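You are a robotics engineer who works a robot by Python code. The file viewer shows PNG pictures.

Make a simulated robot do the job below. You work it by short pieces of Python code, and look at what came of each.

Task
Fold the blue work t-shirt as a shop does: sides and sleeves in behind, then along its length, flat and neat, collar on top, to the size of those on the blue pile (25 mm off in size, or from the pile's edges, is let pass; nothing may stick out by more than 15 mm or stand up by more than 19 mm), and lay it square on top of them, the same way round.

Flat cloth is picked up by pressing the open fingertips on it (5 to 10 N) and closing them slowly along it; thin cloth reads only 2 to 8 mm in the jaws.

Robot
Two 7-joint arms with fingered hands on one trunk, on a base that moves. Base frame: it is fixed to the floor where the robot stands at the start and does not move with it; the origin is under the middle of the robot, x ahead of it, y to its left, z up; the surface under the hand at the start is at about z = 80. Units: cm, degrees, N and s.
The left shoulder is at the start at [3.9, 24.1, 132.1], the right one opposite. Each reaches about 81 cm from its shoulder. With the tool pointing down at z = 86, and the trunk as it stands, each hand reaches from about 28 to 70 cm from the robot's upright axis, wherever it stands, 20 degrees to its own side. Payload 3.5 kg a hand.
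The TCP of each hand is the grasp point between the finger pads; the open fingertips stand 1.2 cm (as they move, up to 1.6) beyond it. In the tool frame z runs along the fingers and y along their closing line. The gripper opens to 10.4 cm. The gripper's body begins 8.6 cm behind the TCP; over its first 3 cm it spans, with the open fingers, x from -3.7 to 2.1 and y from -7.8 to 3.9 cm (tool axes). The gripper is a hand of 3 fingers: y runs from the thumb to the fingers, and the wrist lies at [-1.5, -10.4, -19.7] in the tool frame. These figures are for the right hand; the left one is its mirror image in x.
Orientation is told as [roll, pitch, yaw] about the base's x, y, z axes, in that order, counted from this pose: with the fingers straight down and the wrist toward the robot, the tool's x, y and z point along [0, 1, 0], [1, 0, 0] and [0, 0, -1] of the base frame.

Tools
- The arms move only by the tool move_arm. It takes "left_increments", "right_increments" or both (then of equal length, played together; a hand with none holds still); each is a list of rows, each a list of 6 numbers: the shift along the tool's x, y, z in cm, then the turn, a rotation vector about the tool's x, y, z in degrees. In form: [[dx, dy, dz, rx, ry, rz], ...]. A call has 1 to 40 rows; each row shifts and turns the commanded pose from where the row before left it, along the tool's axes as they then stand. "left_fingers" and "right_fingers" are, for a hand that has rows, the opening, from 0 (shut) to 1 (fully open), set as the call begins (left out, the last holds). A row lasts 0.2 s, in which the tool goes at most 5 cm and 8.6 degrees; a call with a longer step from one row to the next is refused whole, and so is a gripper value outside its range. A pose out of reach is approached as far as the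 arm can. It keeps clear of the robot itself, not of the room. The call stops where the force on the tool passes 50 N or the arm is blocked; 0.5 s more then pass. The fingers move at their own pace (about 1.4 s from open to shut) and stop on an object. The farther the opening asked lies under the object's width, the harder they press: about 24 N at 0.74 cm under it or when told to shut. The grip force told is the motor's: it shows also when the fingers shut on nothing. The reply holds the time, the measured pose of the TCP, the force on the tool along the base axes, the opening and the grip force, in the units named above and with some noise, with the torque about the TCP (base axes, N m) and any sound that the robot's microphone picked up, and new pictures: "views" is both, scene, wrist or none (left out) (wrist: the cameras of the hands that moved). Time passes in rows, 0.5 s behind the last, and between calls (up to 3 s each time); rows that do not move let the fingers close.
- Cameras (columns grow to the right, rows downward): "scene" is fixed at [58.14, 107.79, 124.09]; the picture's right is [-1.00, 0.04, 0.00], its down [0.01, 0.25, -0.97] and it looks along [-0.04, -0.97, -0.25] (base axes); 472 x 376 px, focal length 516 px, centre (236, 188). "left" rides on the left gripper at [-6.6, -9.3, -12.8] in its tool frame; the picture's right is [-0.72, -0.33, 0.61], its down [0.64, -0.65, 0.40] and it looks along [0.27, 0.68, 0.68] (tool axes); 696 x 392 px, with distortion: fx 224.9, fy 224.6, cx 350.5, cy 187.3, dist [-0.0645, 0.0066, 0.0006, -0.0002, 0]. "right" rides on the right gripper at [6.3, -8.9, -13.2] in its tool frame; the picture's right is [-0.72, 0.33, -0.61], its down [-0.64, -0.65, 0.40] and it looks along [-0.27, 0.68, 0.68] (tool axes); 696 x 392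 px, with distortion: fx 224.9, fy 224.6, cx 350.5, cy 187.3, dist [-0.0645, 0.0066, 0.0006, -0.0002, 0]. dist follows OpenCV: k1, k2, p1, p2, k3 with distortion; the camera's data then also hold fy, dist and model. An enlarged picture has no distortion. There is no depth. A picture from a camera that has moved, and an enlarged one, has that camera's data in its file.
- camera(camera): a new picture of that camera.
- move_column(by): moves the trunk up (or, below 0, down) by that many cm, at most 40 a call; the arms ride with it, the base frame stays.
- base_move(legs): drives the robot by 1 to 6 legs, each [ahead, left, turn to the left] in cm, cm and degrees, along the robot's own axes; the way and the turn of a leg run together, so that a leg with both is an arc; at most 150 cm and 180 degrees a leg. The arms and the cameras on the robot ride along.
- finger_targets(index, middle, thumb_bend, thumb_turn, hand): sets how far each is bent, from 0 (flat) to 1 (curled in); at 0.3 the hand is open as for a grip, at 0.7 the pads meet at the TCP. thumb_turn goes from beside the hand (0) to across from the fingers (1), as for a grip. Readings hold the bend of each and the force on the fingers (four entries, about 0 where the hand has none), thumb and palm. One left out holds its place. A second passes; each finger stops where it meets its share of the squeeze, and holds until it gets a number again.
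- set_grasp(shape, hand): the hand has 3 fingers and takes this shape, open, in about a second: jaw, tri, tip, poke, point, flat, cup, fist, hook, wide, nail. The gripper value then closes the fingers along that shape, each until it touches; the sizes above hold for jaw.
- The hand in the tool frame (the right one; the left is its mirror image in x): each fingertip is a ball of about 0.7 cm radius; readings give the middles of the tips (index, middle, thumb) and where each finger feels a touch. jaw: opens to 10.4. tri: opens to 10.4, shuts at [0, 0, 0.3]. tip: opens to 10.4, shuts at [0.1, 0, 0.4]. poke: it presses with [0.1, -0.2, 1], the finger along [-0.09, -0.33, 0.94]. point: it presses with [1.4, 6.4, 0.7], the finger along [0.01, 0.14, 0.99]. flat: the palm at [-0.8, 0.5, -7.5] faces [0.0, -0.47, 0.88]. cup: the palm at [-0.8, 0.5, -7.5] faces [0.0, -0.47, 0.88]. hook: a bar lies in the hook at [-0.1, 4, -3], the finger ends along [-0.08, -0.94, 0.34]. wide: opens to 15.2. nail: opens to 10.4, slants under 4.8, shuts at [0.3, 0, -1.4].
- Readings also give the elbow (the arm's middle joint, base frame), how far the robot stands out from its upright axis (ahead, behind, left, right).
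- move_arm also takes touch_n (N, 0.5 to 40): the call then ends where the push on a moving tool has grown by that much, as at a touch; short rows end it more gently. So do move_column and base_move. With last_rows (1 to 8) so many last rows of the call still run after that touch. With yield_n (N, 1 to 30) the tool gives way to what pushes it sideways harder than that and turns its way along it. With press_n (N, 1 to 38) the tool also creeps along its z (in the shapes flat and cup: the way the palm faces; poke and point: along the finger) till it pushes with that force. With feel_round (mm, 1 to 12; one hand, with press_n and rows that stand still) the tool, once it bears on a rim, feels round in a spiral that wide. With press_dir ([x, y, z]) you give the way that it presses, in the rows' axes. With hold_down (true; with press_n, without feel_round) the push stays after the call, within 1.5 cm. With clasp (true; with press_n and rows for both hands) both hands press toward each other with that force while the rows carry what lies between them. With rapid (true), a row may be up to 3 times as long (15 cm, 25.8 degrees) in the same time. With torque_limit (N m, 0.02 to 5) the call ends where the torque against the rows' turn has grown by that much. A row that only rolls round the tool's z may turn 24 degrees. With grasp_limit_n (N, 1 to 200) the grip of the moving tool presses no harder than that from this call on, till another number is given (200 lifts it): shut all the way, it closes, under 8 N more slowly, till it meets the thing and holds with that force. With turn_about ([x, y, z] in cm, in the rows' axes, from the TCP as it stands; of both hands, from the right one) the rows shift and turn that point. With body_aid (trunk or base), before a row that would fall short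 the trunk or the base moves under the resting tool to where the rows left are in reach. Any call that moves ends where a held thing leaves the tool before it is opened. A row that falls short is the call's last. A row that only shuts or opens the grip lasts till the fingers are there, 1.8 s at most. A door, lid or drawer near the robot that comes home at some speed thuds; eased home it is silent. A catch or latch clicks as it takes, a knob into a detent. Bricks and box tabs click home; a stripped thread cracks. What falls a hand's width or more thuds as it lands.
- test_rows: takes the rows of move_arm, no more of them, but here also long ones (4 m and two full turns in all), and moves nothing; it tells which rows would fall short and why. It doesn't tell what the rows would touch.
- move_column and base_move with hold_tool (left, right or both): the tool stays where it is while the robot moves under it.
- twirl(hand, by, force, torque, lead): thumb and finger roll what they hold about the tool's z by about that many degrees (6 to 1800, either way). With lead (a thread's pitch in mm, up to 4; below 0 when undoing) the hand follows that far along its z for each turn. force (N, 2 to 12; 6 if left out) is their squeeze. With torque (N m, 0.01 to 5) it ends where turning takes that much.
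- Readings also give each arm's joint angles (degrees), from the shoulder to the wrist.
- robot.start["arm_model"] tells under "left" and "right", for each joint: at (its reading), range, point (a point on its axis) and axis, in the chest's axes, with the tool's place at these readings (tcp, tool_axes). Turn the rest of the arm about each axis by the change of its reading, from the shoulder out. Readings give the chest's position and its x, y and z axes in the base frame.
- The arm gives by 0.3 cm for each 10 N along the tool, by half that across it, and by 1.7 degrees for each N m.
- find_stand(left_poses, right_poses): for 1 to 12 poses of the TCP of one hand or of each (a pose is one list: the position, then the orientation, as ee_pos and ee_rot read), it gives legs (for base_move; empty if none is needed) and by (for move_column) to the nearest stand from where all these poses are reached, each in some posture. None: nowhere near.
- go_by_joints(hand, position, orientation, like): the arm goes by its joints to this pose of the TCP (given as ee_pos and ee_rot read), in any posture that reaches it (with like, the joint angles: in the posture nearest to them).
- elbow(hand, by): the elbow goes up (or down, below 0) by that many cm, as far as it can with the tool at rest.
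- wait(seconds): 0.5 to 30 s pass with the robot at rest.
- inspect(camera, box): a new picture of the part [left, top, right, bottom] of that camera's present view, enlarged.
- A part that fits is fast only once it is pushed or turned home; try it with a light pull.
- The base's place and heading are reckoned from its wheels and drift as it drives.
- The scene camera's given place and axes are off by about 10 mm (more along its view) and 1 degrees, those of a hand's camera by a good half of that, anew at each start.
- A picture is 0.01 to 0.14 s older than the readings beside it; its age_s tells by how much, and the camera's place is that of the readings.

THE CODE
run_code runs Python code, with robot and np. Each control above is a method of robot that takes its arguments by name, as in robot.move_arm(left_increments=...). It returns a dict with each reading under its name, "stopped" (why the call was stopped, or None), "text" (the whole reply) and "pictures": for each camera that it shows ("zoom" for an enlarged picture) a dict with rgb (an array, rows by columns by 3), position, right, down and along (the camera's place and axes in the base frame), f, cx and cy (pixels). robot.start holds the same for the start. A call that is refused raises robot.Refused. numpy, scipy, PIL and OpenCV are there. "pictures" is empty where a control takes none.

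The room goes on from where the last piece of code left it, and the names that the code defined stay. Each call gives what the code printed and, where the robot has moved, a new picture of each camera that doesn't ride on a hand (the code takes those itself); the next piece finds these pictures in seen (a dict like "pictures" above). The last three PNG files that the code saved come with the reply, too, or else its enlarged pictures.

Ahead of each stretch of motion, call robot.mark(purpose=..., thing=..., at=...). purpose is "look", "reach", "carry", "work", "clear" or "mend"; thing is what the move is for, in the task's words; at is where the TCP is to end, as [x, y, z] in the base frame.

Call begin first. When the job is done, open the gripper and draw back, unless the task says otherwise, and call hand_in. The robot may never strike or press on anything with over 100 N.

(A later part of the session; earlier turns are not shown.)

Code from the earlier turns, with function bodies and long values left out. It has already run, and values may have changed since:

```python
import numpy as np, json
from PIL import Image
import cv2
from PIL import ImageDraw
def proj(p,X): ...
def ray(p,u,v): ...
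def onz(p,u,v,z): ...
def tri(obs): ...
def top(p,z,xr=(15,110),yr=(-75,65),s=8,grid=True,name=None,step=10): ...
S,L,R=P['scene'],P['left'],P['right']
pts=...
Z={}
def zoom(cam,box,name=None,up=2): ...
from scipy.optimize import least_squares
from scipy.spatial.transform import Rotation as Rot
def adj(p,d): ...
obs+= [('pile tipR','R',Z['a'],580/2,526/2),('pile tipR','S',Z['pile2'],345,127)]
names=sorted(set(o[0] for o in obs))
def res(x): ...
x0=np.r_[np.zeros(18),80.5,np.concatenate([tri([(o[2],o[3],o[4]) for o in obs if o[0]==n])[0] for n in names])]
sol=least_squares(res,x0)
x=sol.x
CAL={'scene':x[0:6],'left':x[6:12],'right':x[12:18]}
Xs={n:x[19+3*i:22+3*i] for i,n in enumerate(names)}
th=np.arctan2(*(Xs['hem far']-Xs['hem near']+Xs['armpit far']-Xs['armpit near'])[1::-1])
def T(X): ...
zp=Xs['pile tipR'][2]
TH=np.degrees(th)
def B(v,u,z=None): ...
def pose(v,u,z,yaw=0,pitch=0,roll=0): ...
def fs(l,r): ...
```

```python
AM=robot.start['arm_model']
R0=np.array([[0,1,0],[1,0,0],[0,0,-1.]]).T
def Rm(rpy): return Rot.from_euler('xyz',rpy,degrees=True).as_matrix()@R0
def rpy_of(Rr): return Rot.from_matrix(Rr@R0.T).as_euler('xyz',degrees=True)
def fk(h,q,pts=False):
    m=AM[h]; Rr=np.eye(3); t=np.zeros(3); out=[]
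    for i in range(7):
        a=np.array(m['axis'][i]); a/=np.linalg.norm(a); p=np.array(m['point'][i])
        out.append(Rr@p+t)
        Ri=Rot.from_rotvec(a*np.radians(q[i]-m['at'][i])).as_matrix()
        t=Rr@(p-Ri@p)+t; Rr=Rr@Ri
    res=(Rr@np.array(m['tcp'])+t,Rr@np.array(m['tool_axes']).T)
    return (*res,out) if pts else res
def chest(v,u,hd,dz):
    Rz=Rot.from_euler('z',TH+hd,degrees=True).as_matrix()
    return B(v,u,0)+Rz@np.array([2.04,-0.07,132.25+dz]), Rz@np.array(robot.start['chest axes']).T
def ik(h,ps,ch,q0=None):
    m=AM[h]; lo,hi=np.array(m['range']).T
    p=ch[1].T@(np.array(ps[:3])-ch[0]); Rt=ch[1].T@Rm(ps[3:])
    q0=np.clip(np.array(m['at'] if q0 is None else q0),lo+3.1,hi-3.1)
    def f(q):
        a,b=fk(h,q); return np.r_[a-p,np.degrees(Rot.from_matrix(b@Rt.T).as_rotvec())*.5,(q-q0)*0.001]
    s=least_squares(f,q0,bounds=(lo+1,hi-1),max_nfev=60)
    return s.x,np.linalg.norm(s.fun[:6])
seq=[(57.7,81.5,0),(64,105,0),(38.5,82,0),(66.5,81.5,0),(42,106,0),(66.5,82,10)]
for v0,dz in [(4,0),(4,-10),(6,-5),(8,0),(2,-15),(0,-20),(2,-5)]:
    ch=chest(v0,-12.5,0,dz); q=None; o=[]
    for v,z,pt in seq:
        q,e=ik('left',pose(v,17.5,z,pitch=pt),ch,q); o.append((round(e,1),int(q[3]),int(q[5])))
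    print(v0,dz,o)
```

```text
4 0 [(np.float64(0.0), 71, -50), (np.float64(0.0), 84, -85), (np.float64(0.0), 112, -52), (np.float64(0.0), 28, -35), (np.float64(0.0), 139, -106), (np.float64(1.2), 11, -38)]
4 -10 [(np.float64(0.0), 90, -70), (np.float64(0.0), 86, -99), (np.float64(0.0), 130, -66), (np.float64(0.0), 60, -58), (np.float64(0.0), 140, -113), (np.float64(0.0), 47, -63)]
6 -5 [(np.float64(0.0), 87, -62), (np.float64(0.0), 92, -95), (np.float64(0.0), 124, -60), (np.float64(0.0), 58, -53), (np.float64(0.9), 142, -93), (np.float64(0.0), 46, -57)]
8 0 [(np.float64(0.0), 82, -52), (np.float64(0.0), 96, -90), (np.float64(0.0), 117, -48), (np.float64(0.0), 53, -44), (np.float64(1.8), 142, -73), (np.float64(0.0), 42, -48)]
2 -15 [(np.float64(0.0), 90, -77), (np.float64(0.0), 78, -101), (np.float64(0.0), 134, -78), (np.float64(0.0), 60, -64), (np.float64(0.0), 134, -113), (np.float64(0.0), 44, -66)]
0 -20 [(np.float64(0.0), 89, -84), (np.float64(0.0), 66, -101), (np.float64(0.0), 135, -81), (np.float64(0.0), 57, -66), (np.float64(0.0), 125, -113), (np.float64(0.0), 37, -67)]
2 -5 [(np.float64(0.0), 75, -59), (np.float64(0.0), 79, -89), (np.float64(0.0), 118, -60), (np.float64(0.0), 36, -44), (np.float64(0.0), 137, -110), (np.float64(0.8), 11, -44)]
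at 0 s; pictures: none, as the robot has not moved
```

```python
ST={'r':robot.start}
def upd(r,show=True):
    ST['r']=r
    if show:
        print('t',r['t'],'stopped',r['stopped'],'base',r['robot x, y, heading'],T([*r['robot x, y, heading'][:2]]).round(1),'chest z',r['chest position'][2])
        for h in ['left','right']:
            print(h,T(r[h+'_ee_pos']).round(2),'rpy',np.round(np.array(r[h+'_ee_rot'])-[0,0,TH],1),'F',r[h+'_ft_force'],'w',r[h+'_grip_width'],'gf',r[h+'_gripper_force'],'ff',r[h+'_finger forces'],'q',r[h+'_joint angles'])
    return r
def leg_to(v,u,hd):
    x,y,h=ST['r']['robot x, y, heading']; d=B(v,u)-[x,y]; dth=np.radians(TH+hd-h)
    a=np.radians(h)+dth/2; k=np.sinc(dth/2/np.pi)
    return [float((d[0]*np.cos(a)+d[1]*np.sin(a))/k),float((-d[0]*np.sin(a)+d[1]*np.cos(a))/k),float(np.degrees(dth))]
robot.mark(purpose='reach',thing='blue work t-shirt, near side fold line',at=B(57.7,17.5,82).tolist())
lg=leg_to(4,-12.5,0); print(lg)
r=upd(robot.base_move(legs=[lg]))
r=upd(robot.move_column(by=-6))
print(r['text'])
def cam(c):
    p=robot.camera(camera=c)['pictures'][c]; return adj(p,CAL[c])
def topT(p,z=80.4,vr=(25,112),ur=(-100,45),s=9,name=None,step=10):
    vs=np.arange(vr[1],vr[0],-1/s); us=np.arange(ur[1],ur[0],-1/s)
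    V,U=np.meshgrid(vs,us,indexing='ij')
    uv=proj(p,np.stack([V*np.cos(th)-U*np.sin(th),V*np.sin(th)+U*np.cos(th),np.full_like(V,z)],-1))
    uv=np.nan_to_num(uv,nan=-10).astype(np.float32)
    im=Image.fromarray(cv2.remap(p['rgb'],uv[...,0]-0.5,uv[...,1]-0.5,cv2.INTER_CUBIC))
    d=ImageDraw.Draw(im,'RGBA')
    for x in range(int(np.ceil(vr[0]/step))*step,int(vr[1])+1,step):
        r_=(vr[1]-x)*s; d.line([(0,r_),(im.width,r_)],fill=(255,255,255,60)); d.text((2,r_+1),str(x),fill=(255,255,0,255))
    for y in range(int(np.ceil(ur[0]/step))*step,int(ur[1])+1,step):
        c=(ur[1]-y)*s; d.line([(c,0),(c,im.height)],fill=(255,255,255,60)); d.text((c+2,2),str(y),fill=(255,255,0,255))
    if name: im.save(name)
    return im
def big(p,name,up=2):
    im=Image.fromarray(p['rgb']); im.resize((int(im.width*up),int(im.height*up)),Image.BICUBIC).save(name)
L1=cam('left');R1=cam('right')
topT(L1,name='a.png');topT(R1,name='b.png');big(R1,'c.png')
```

```text
[5.56116703336109, -12.056351203509218, 13.460912302623056]
t 1.8 stopped None base [7.2, -11.09, 13.4] [  4.4 -12.5] chest z 132.25
left [ 41.36   4.53 105.18] rpy [ 0.   0.  -0.2] F [0.4, 0.0, 0.0] w 10.36 gf 0.1 ff [0.1, 0.1, 0.0, 0.0, 0.0, 0.0] q [12.6, 7.7, -17.8, 141.6, -1.7, -113.2, 18.6]
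right [ 49.96 -23.92 112.31] rpy [ 0.   0.  -0.2] F [0.0, 0.1, 0.0] w 10.36 gf 0.0 ff [0.1, 0.0, 0.0, 0.0, 0.0, 0.0] q [49.2, 18.3, -39.4, 121.3, 22.1, -115.2, 48.5]
t 3.1 stopped None base [7.21, -11.12, 13.4] [  4.4 -12.5] chest z 126.26
left [41.46  4.44 99.19] rpy [-0.1 -0.1 -0.2] F [0.3, 0.0, 0.1] w 10.36 gf 0.1 ff [0.1, 0.1, 0.0, 0.1, 0.0, 0.0] q [11.6, 2.8, -15.8, 143.8, -6.0, -113.6, 12.6]
right [ 49.94 -23.96 106.38] rpy [ 0.   0.  -0.2] F [-0.1, 0.6, 0.2] w 10.36 gf 0.0 ff [0.0, 0.0, 0.0, 0.0, 0.0, 0.1] q [53.3, 21.5, -43.0, 124.1, 26.0, -115.3, 54.0]
t: 3.1
left_ee_pos: [39.29, 13.97, 99.19]
left_ee_rot: [-0.1, -0.1, 13.3]
left_ft_force: [0.3, 0.0, 0.1]
left_moment: [0.0, 0.05, 0.02]
left_grip_width: 10.36
left_gripper_force: 0.1
left_shape: jaw
left_bend: [0.3, 0.3, 0.3, 0.97]
left_finger forces: [0.1, 0.1, 0.0, 0.1, 0.0, 0.0]
left_fingertips: [[-0.6, 5.75, 0.25], [1.08, 5.92, 0.4], [0.06, -5.85, 0.16]]
left_joint angles: [11.6, 2.8, -15.8, 143.8, -6.0, -113.6, 12.6]
left_elbow: [12.3, 15.4, 96.4]
right_ee_pos: [54.15, -11.68, 106.38]
right_ee_rot: [0.0, 0.0, 13.3]
right_ft_force: [-0.1, 0.6, 0.2]
right_moment: [-0.06, 0.01, -0.05]
right_grip_width: 10.36
right_gripper_force: 0.0
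right_shape: jaw
right_bend: [0.3, 0.3, 0.3, 0.97]
right_finger forces: [0.0, 0.0, 0.0, 0.0, 0.0, 0.1]
right_fingertips: [[0.63, 5.86, 0.3], [-1.01, 5.96, 0.38], [0.02, -5.9, 0.21]]
right_joint angles: [53.3, 21.5, -43.0, 124.1, 26.0, -115.3, 54.0]
right_elbow: [41.9, -37.2, 108.5]
trunk travel left (down, up): [-35.7, 39.7]
robot x, y, heading: [7.21, -11.12, 13.4]
stands out: [53.0, 24.0, 31.0, 40.0]
chest position: [9.93, -10.57, 126.26]
chest axes: [[0.9693, 0.2302, -0.0861], [-0.2311, 0.9729, -0.0001], [0.0837, 0.02, 0.9963]]
at 3 s; pictures: scene, a.png, b.png, c.png
```

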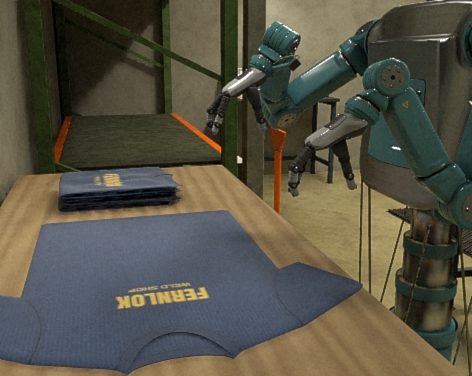

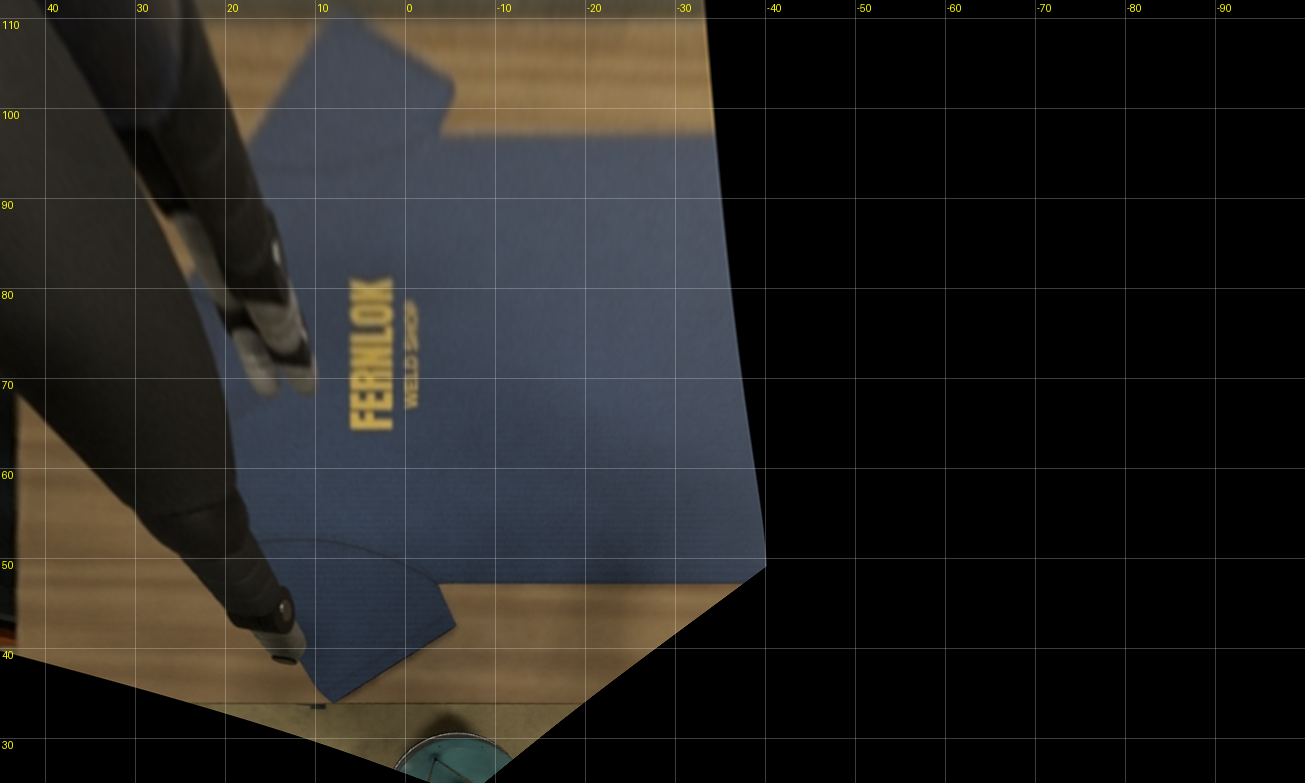

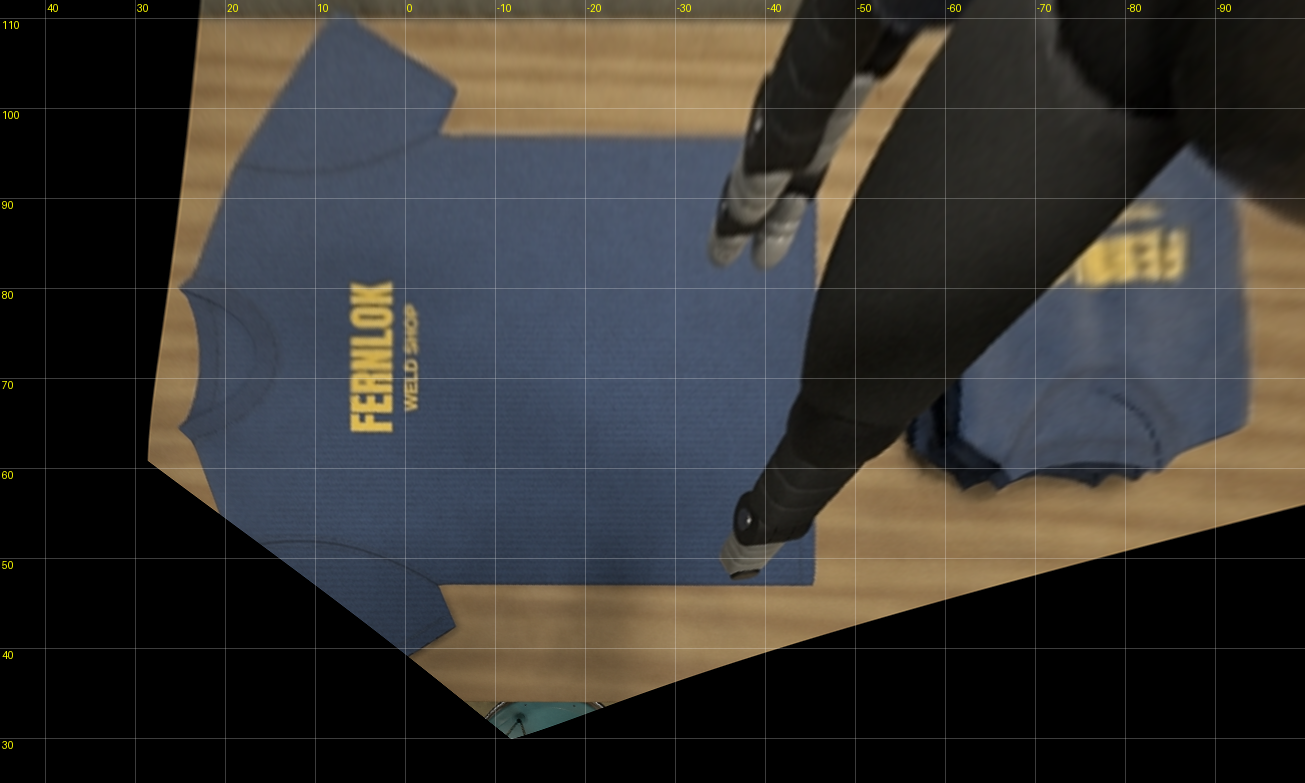

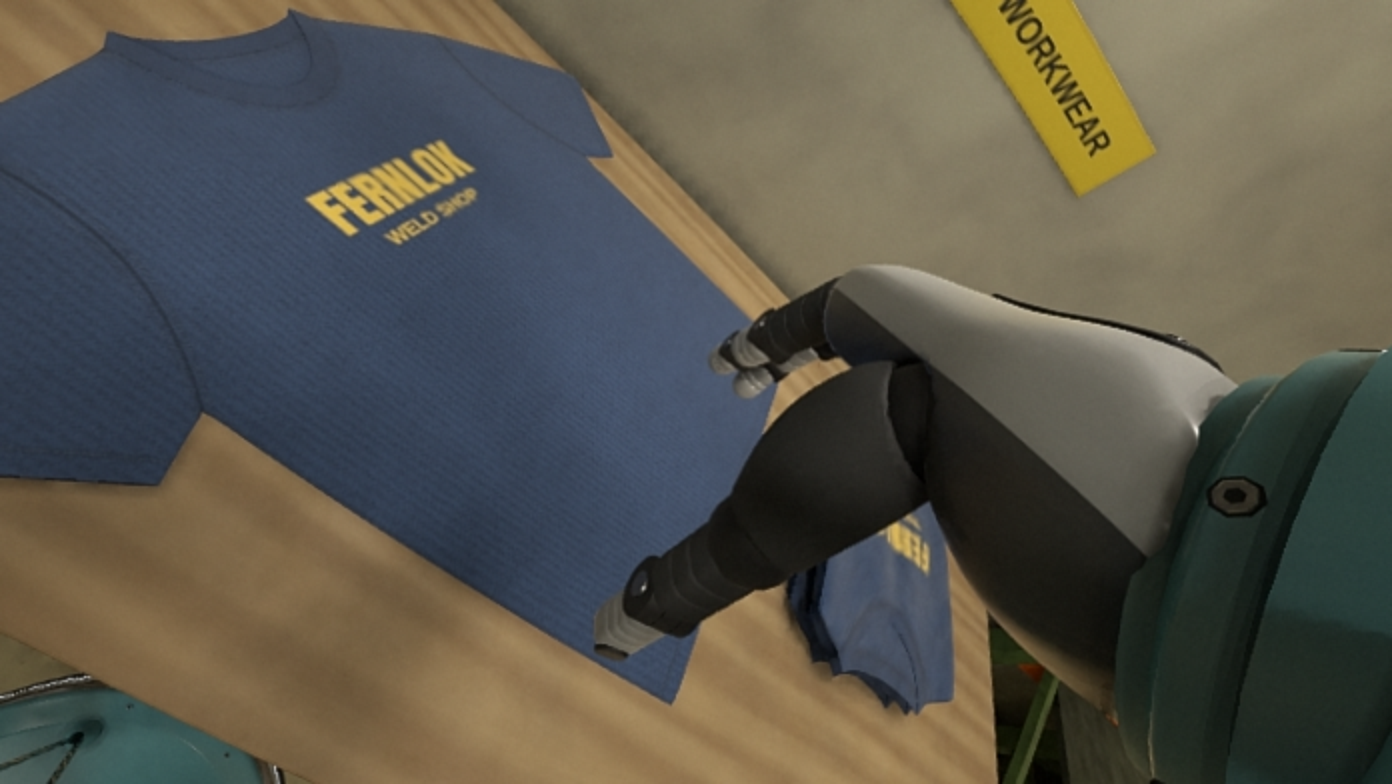

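```python
Z['g']=adj(zoom('right',[375,245,495,365],'a.png'),CAL['right'])
topT(Z['g'],z=84.6,vr=(50,95),ur=(-95,-45),s=20,name='b.png',step=5)
```

```text
at 3 s; pictures: a.png, b.png
```

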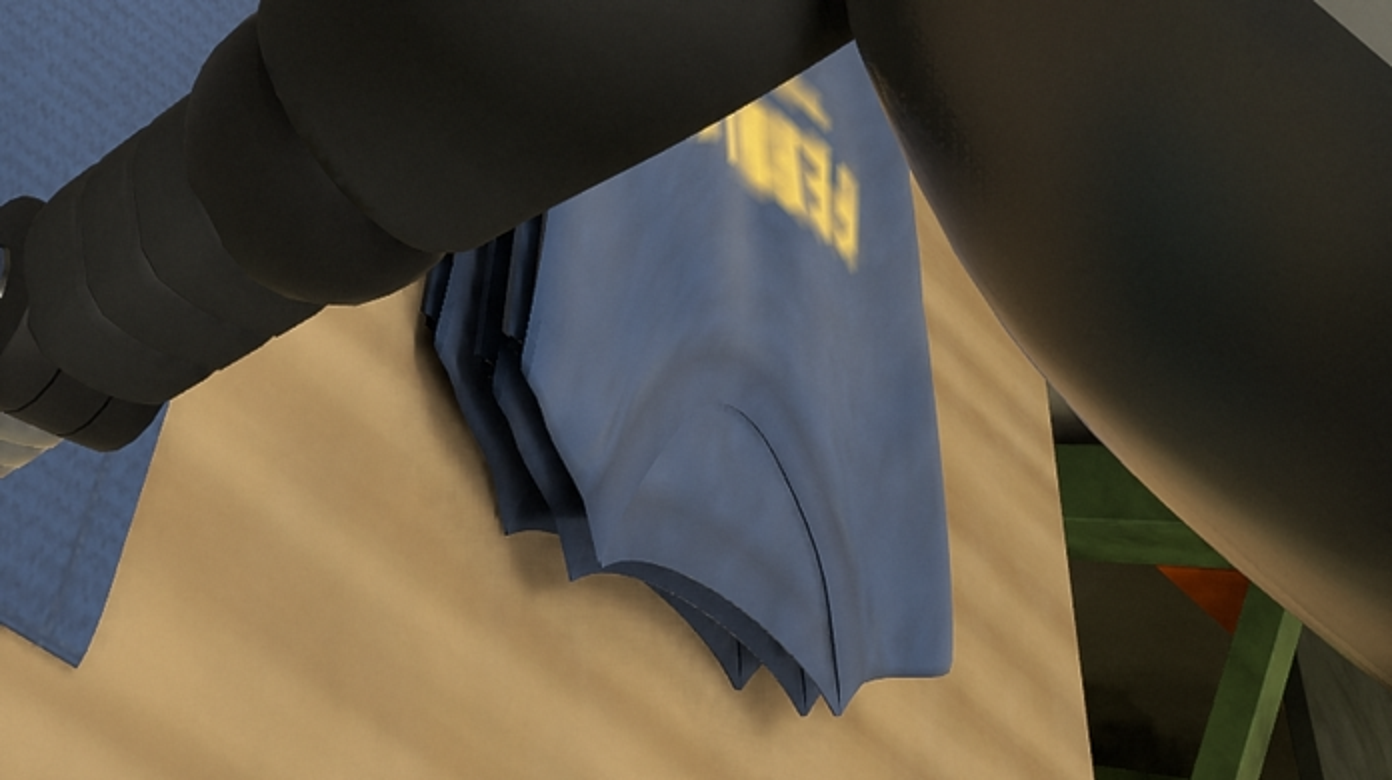

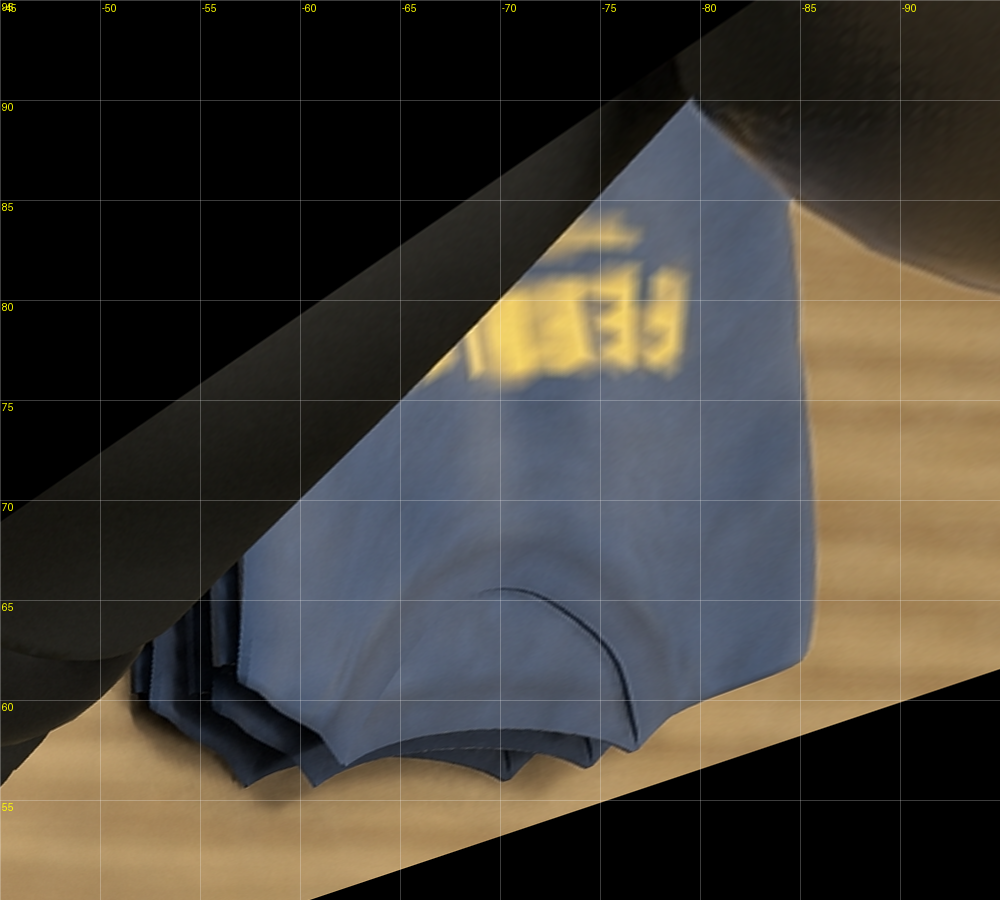

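```python
from scipy.spatial.transform import Slerp
def cur(h):
    r=ST['r']; return [*r[h+'_ee_pos'],*r[h+'_ee_rot']]
def rows_from(ps):
    out=[]
    for a,b in zip(ps[:-1],ps[1:]):
        Ra,Rb=Rm(a[3:]),Rm(b[3:])
        out.append([*(Ra.T@(np.array(b[:3])-a[:3])).tolist(),*np.degrees(Rot.from_matrix(Ra.T@Rb).as_rotvec()).tolist()])
    return out
def ease(n,a=0.25):
    t=(np.arange(n)+.5)/n; w=np.minimum(1,np.minimum(t,1-t)/a+0.15); return np.r_[0,np.cumsum(w)/w.sum()]
def path(wps,n,knots=None,smooth=True,a=0.25):
    from scipy.interpolate import PchipInterpolator
    W=np.array(wps,float)
    if knots is None:
        d=np.linalg.norm(np.diff(W[:,:3],axis=0),axis=1)+0.2*np.linalg.norm(np.diff(W[:,3:],axis=0),axis=1)+1e-6
        knots=np.r_[0,np.cumsum(d)]
    knots=np.array(knots,float)/knots[-1]; s=np.clip(ease(n,a),0,1)
    if smooth: return PchipInterpolator(knots,W)(s).tolist()
    return np.stack([np.interp(s,knots,W[:,i]) for i in range(6)],1).tolist()
def mk(l=None,r=None,n=10,**k):
    a={}
    if l is not None: a['left_increments']=rows_from(path([cur('left')]+l,n,**k))
    if r is not None: a['right_increments']=rows_from(path([cur('right')]+r,n,**k))
    return a
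def test(a): print(robot.test_rows(**a)['text'])
a=mk([pose(55,15.5,90),pose(57.8,17.5,83.5)],[pose(56.5,-39.5,92),pose(57.8,-42.2,83.5)],n=12,knots=[0,.7,1])
test(a)
robot.mark(purpose='reach',thing='blue work t-shirt, near side fold line at shoulder and hem',at=B(57.8,17.5,81.6).tolist())
r=upd(robot.move_arm(**a,left_fingers=0.65,right_fingers=0.65))
print(r['left_fingertips'],r['right_fingertips'])
L2=cam('left');R2=cam('right');big(L2,'a.png');big(R2,'b.png')
```

```text
every row is in reach
left fingertips at the last pose, as now bent (base frame): [[57.9, 31.3, 83.1], [57.6, 33.0, 83.0], [46.3, 29.1, 83.2]]
right fingertips at the last pose, as now bent (base frame): [[71.6, -25.7, 83.1], [72.1, -27.3, 83.0], [60.3, -29.0, 83.2]]
t 5.9 stopped None base [7.22, -11.12, 13.4] [  4.4 -12.5] chest z 126.23
left [57.76 17.53 83.38] rpy [ 0.   0.1 -0.2] F [0.2, 0.0, 0.0] w 6.7 gf 0.2 ff [0.0, 0.1, 0.1, 0.0, 0.1, 0.0] q [20.4, 18.7, -5.7, 90.1, 16.5, -66.8, 5.9]
right [ 57.86 -42.25  83.42] rpy [ 0.   0.1 -0.2] F [-0.2, 0.4, -0.3] w 6.73 gf 0.2 ff [0.0, 0.0, 0.0, 0.1, 0.1, 0.0] q [31.1, 40.3, -37.8, 90.0, 27.2, -57.5, 33.7]
[[-0.65, 4.02, 0.44], [1.04, 4.12, 0.32], [-0.01, -4.2, 0.37]] [[0.59, 4.08, 0.35], [-1.11, 4.08, 0.41], [0.08, -4.1, 0.35]]
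at 6 s; pictures: scene, a.png, b.png
```

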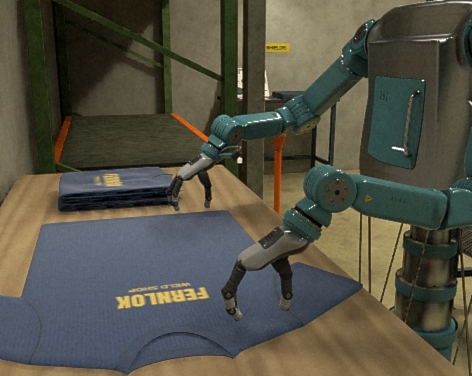

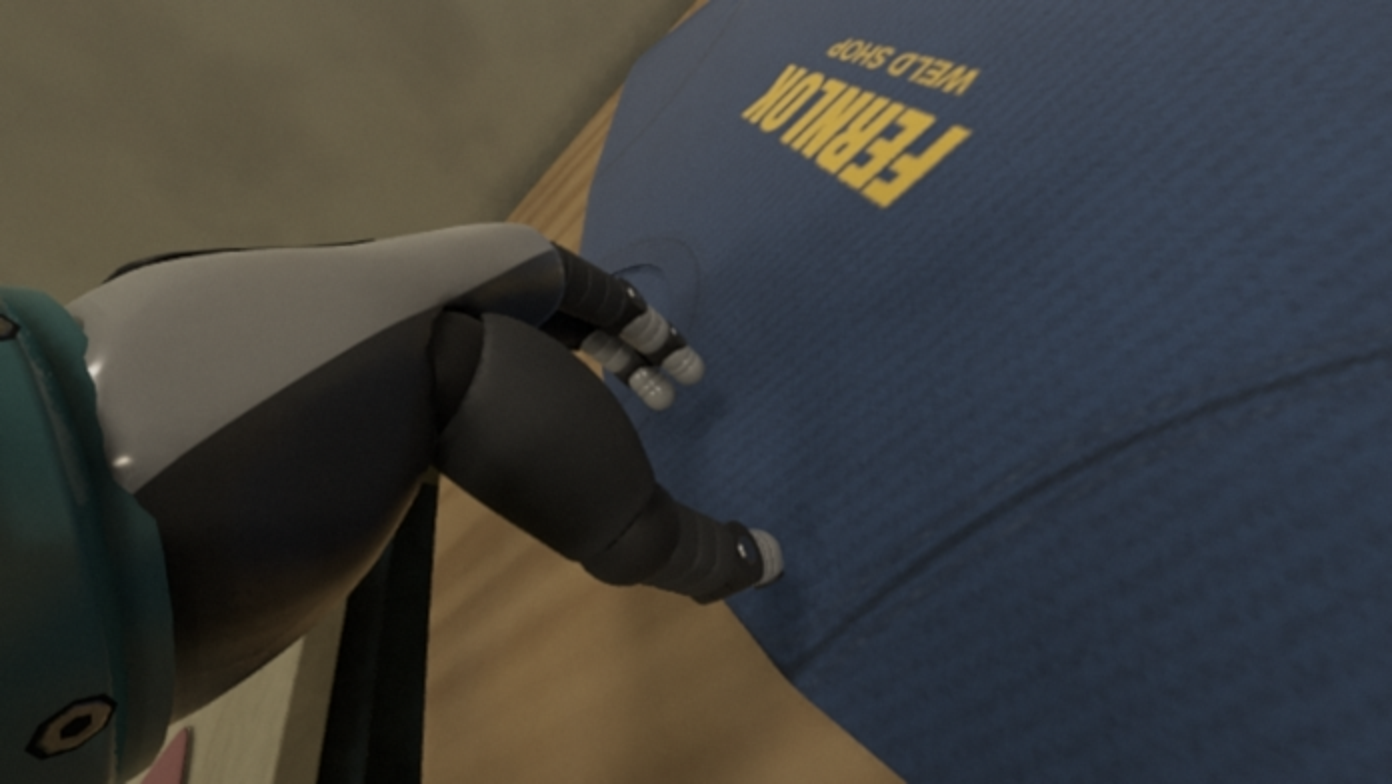

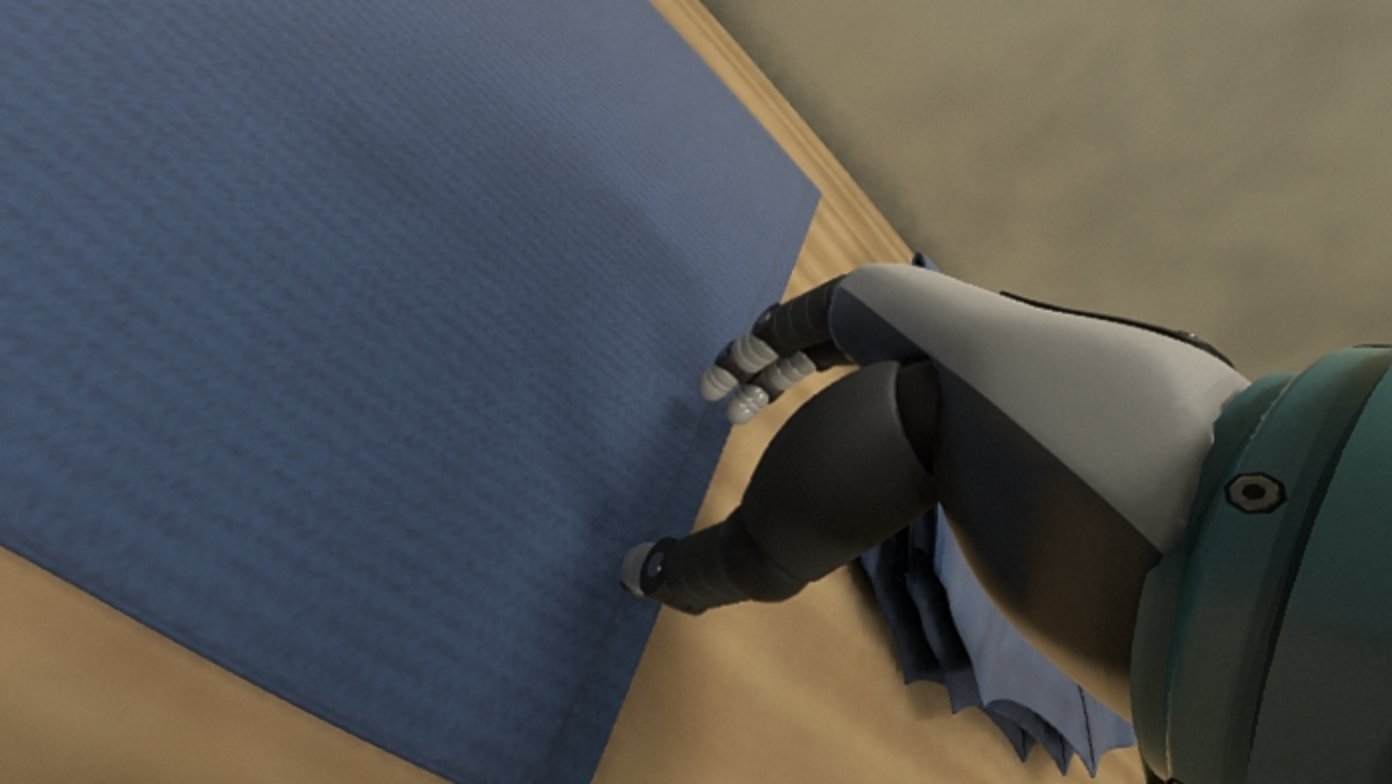

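```python
dn=[[0,0,0.4,0,0,0]]*8
r=upd(robot.move_arm(left_increments=dn,right_increments=dn,touch_n=3))
z0=[[0]*6]
r=upd(robot.move_arm(left_increments=z0*4,right_increments=z0*4,press_n=7))
print(r['text'])
```

```text
t 7.9 stopped stopped in row 8 (right hand): the force on the tool changed by as much as was asked; the commanded pose now lies on the row's line, as far along as the tool got base [7.22, -11.12, 13.4] [  4.4 -12.5] chest z 126.22
left [57.77 17.54 81.35] rpy [ 0.  -0.1 -0.2] F [-0.1, 0.3, 1.5] w 6.77 gf 0.1 ff [0.0, 0.0, 0.1, 0.0, 0.1, 0.0] q [19.9, 18.1, -6.1, 86.6, 16.1, -62.8, 5.3]
right [ 57.85 -42.24  81.37] rpy [-0.1  0.  -0.2] F [0.4, -0.2, 1.5] w 6.77 gf 0.1 ff [0.0, 0.1, 0.0, 0.0, 0.0, 0.0] q [30.2, 38.7, -38.2, 86.6, 25.8, -54.3, 33.3]
t 9.1 stopped None base [7.22, -11.12, 13.4] [  4.4 -12.5] chest z 126.24
left [57.82 17.53 81.29] rpy [ 0.  -0.4 -0.2] F [-0.7, -0.2, 6.4] w 6.77 gf 0.1 ff [0.1, 0.0, 0.1, 0.0, 0.0, 0.0] q [19.8, 18.1, -6.1, 86.4, 16.0, -62.2, 5.2]
right [ 57.9  -42.23  81.3 ] rpy [-0.1 -0.4 -0.2] F [-0.7, -0.2, 7.8] w 6.81 gf 0.1 ff [0.0, 0.0, 0.0, 0.0, 0.0, 0.0] q [30.1, 38.5, -38.2, 86.2, 25.5, -53.8, 33.3]
t: 9.1
left_ee_pos: [52.15, 30.51, 81.29]
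left_ee_rot: [0.0, -0.4, 13.3]
left_ft_force: [-0.7, -0.2, 6.4]
left_mean force: [-0.71, -0.49, 5.06]
left_moment: [0.01, -0.02, -0.02]
left_grip_width: 6.77
left_gripper_force: 0.1
left_shape: jaw
left_bend: [0.44, 0.44, 0.44, 0.99]
left_finger forces: [0.1, 0.0, 0.1, 0.0, 0.0, 0.0]
left_fingertips: [[-0.55, 4.1, 0.42], [1.04, 4.12, 0.32], [-0.01, -4.2, 0.37]]
left_joint angles: [19.8, 18.1, -6.1, 86.4, 16.0, -62.2, 5.2]
left_elbow: [14.1, 24.5, 99.0]
right_ee_pos: [66.14, -27.59, 81.3]
right_ee_rot: [-0.1, -0.4, 13.3]
right_ft_force: [-0.7, -0.2, 7.8]
right_mean force: [-0.29, -0.3, 5.37]
right_moment: [-0.03, 0.01, 0.0]
right_grip_width: 6.81
right_gripper_force: 0.1
right_shape: jaw
right_bend: [0.44, 0.44, 0.44, 0.99]
right_finger forces: [0.0, 0.0, 0.0, 0.0, 0.0, 0.0]
right_fingertips: [[0.59, 4.08, 0.35], [-1.11, 4.08, 0.41], [-0.04, -4.23, 0.27]]
right_joint angles: [30.1, 38.5, -38.2, 86.2, 25.5, -53.8, 33.3]
right_elbow: [33.7, -47.5, 104.7]
left joints allow a turn about the tool's z of: [80.0, -110.0]
right joints allow a turn about the tool's z of: [110.0, -80.0]
trunk travel left (down, up): [-35.6, 39.8]
robot x, y, heading: [7.22, -11.12, 13.4]
stands out: [61.0, 24.0, 39.0, 49.0]
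chest position: [9.87, -10.6, 126.24]
chest axes: [[0.9694, 0.2302, -0.0856], [-0.2311, 0.9729, 0.0], [0.0833, 0.0198, 0.9963]]
at 9 s; pictures: scene
```

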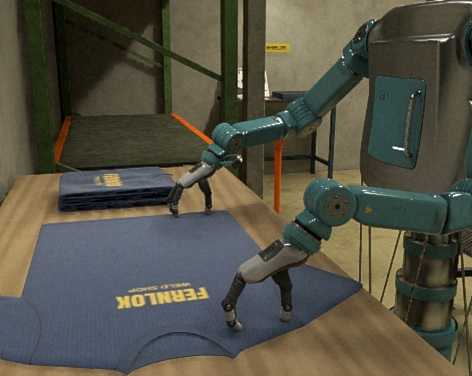

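```python
robot.mark(purpose='work',thing='blue work t-shirt, pinch the near fold line',at=B(57.8,17.5,81.3).tolist())
r=upd(robot.move_arm(left_increments=z0*10,right_increments=z0*10,press_n=7,left_fingers=0,right_fingers=0,grasp_limit_n=7))
print(r['left_fingertips'],r['right_fingertips'])
L2=cam('left');R2=cam('right');big(L2,'a.png');big(R2,'b.png')
zoom('scene',[150,170,330,350],'c.png');
```

```text
t 11.7 stopped None base [7.22, -11.12, 13.4] [  4.4 -12.5] chest z 126.24
left [57.87 17.56 81.4 ] rpy [-0.1 -0.5 -0.1] F [0.7, 0.2, 6.5] w 0.89 gf 0.1 ff [0.0, 0.0, 0.1, 0.0, 0.0, 0.0] q [19.9, 18.1, -6.0, 86.5, 16.2, -62.4, 5.3]
right [ 57.84 -42.19  81.4 ] rpy [ 0.1 -0.2 -0.2] F [-0.5, -0.3, 8.6] w 0.52 gf 0.1 ff [0.0, 0.0, 0.1, 0.0, 0.0, 0.0] q [30.1, 38.6, -38.1, 86.5, 25.8, -54.1, 33.3]
[[-0.62, 1.02, 0.5], [1.11, 1.05, 0.43], [-0.05, -1.8, 0.47]] [[0.65, 0.73, 0.47], [-1.11, 0.9, 0.33], [0.06, -1.79, 0.37]]
at 14 s; pictures: scene, a.png, b.png, c.png
```

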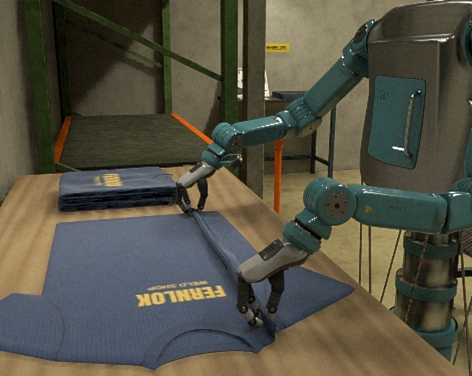

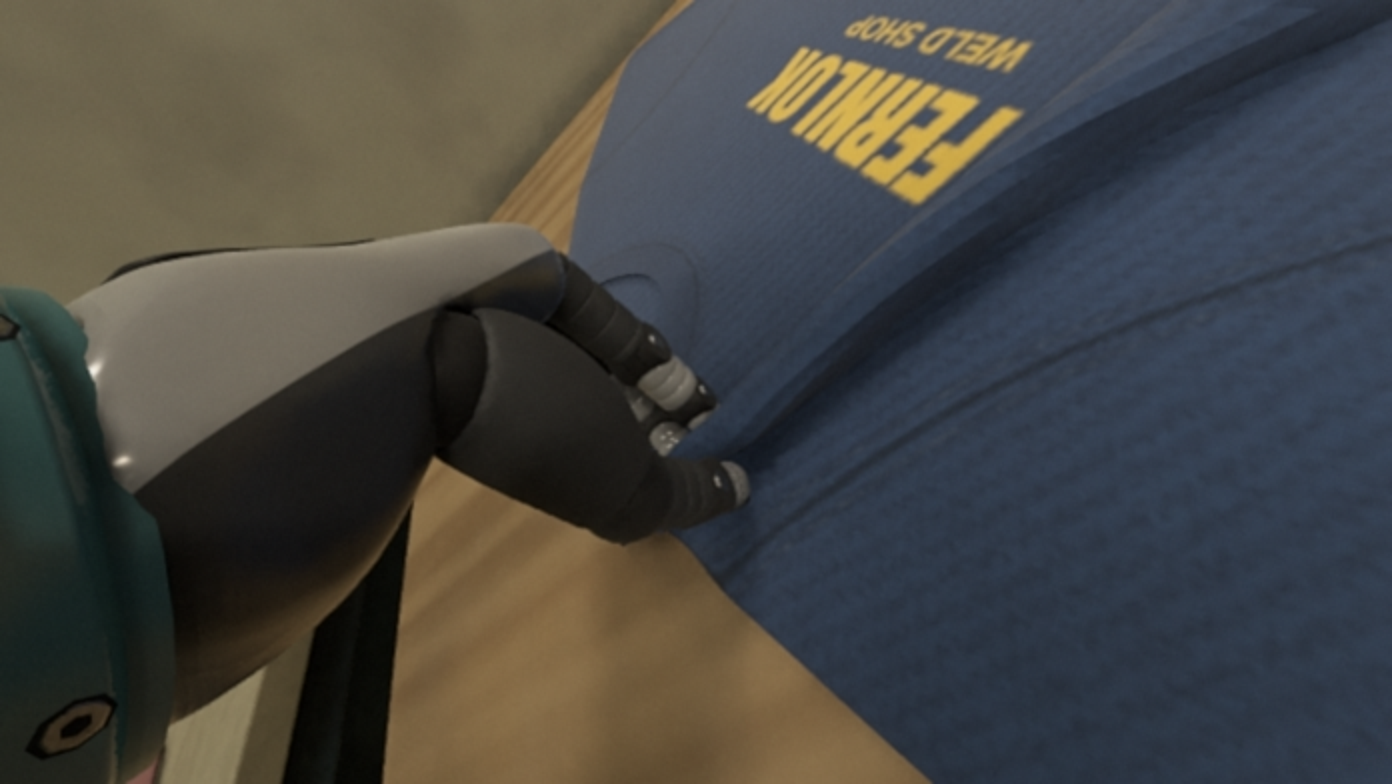

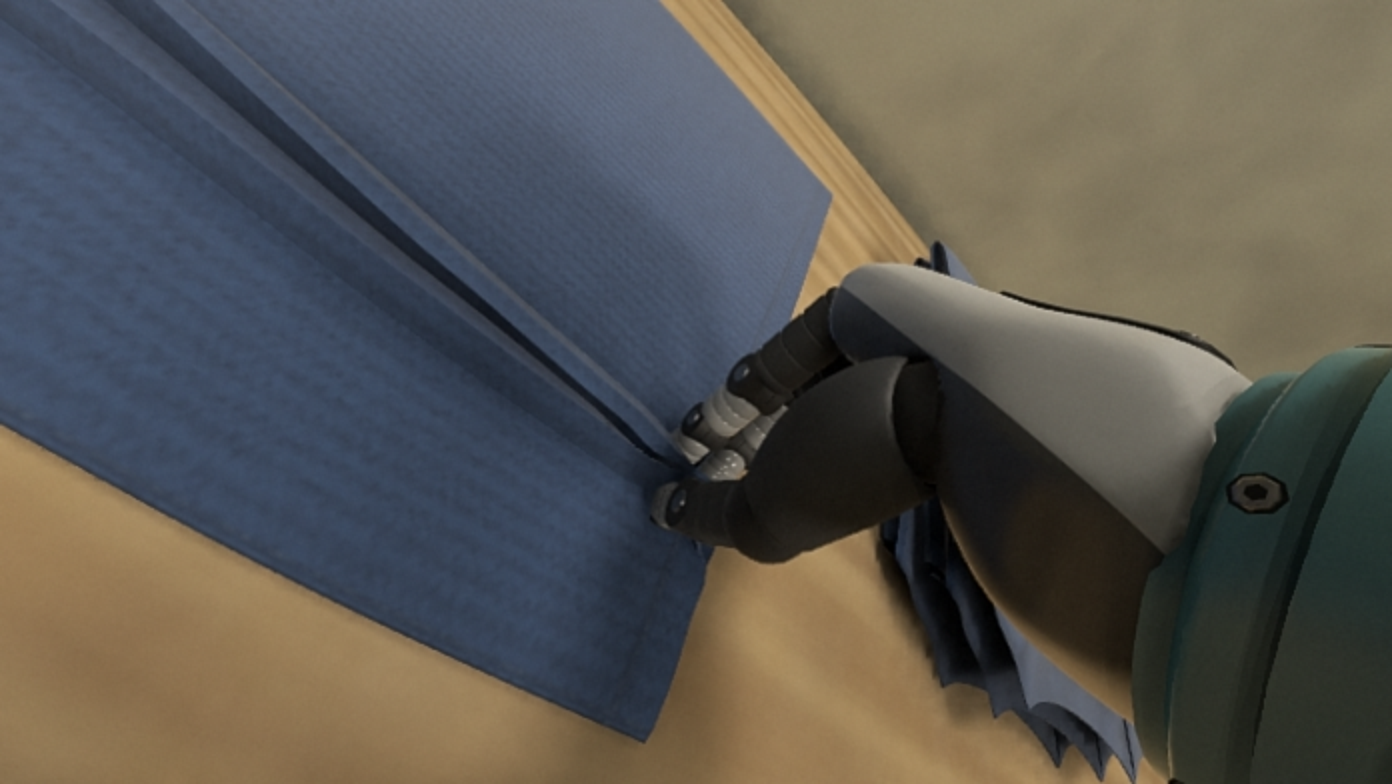

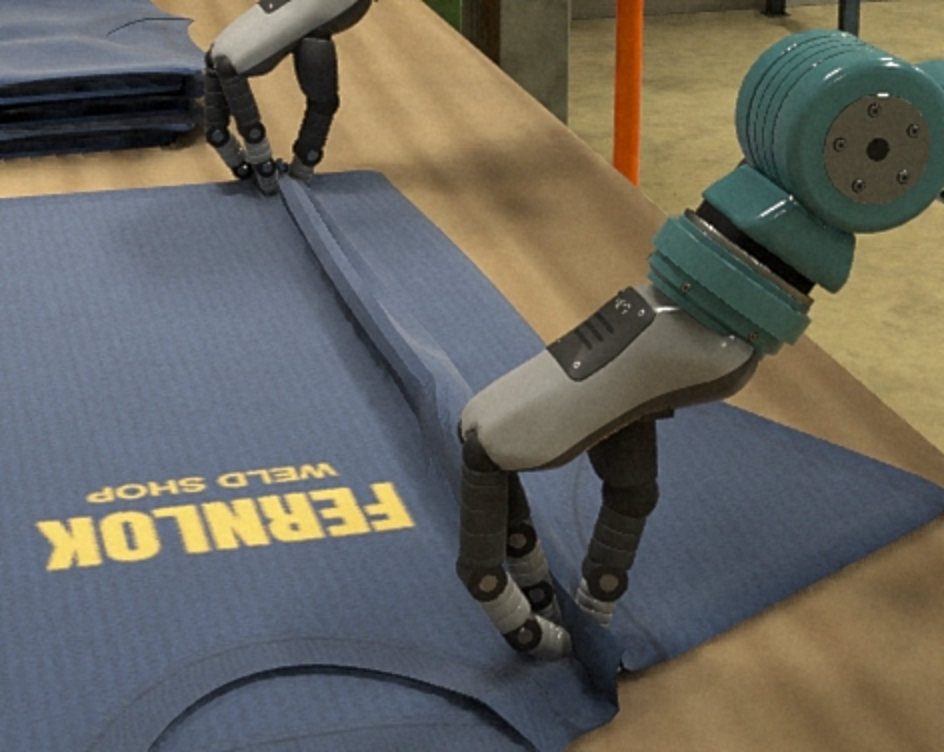

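```python
r=upd(robot.move_arm(left_increments=z0*3,right_increments=z0*3,left_fingers=0,right_fingers=0,grasp_limit_n=20))
print(r['left_fingertips'],r['right_fingertips'])
zoom('left',[310,190,420,275],'a.png');zoom('right',[290,190,400,290],'b.png')
zoom('scene',[215,280,295,350],'c.png');
```

```text
t 14.6 stopped None base [7.22, -11.12, 13.4] [  4.4 -12.5] chest z 126.24
left [57.81 17.5  81.39] rpy [-0.1 -0.3 -0.2] F [0.6, -1.7, 7.1] w 0.0 gf 19.6 ff [0.0, 0.0, 0.0, 0.1, 0.0, 0.1] q [19.9, 18.1, -6.1, 86.5, 16.2, -62.6, 5.2]
right [ 57.78 -42.16  81.36] rpy [ 0.1  0.  -0.2] F [-1.1, 0.8, 7.0] w 0.0 gf 20.0 ff [0.0, 0.0, 0.0, 0.0, 0.0, 0.0] q [30.1, 38.6, -38.2, 86.5, 25.9, -54.2, 33.3]
[[-0.53, 0.15, 0.41], [1.2, 0.28, 0.42], [-0.06, -1.32, 0.43]] [[0.59, 0.19, 0.42], [-1.14, 0.23, 0.37], [0.05, -1.53, 0.3]]
at 15 s; pictures: scene, a.png, b.png, c.png
```

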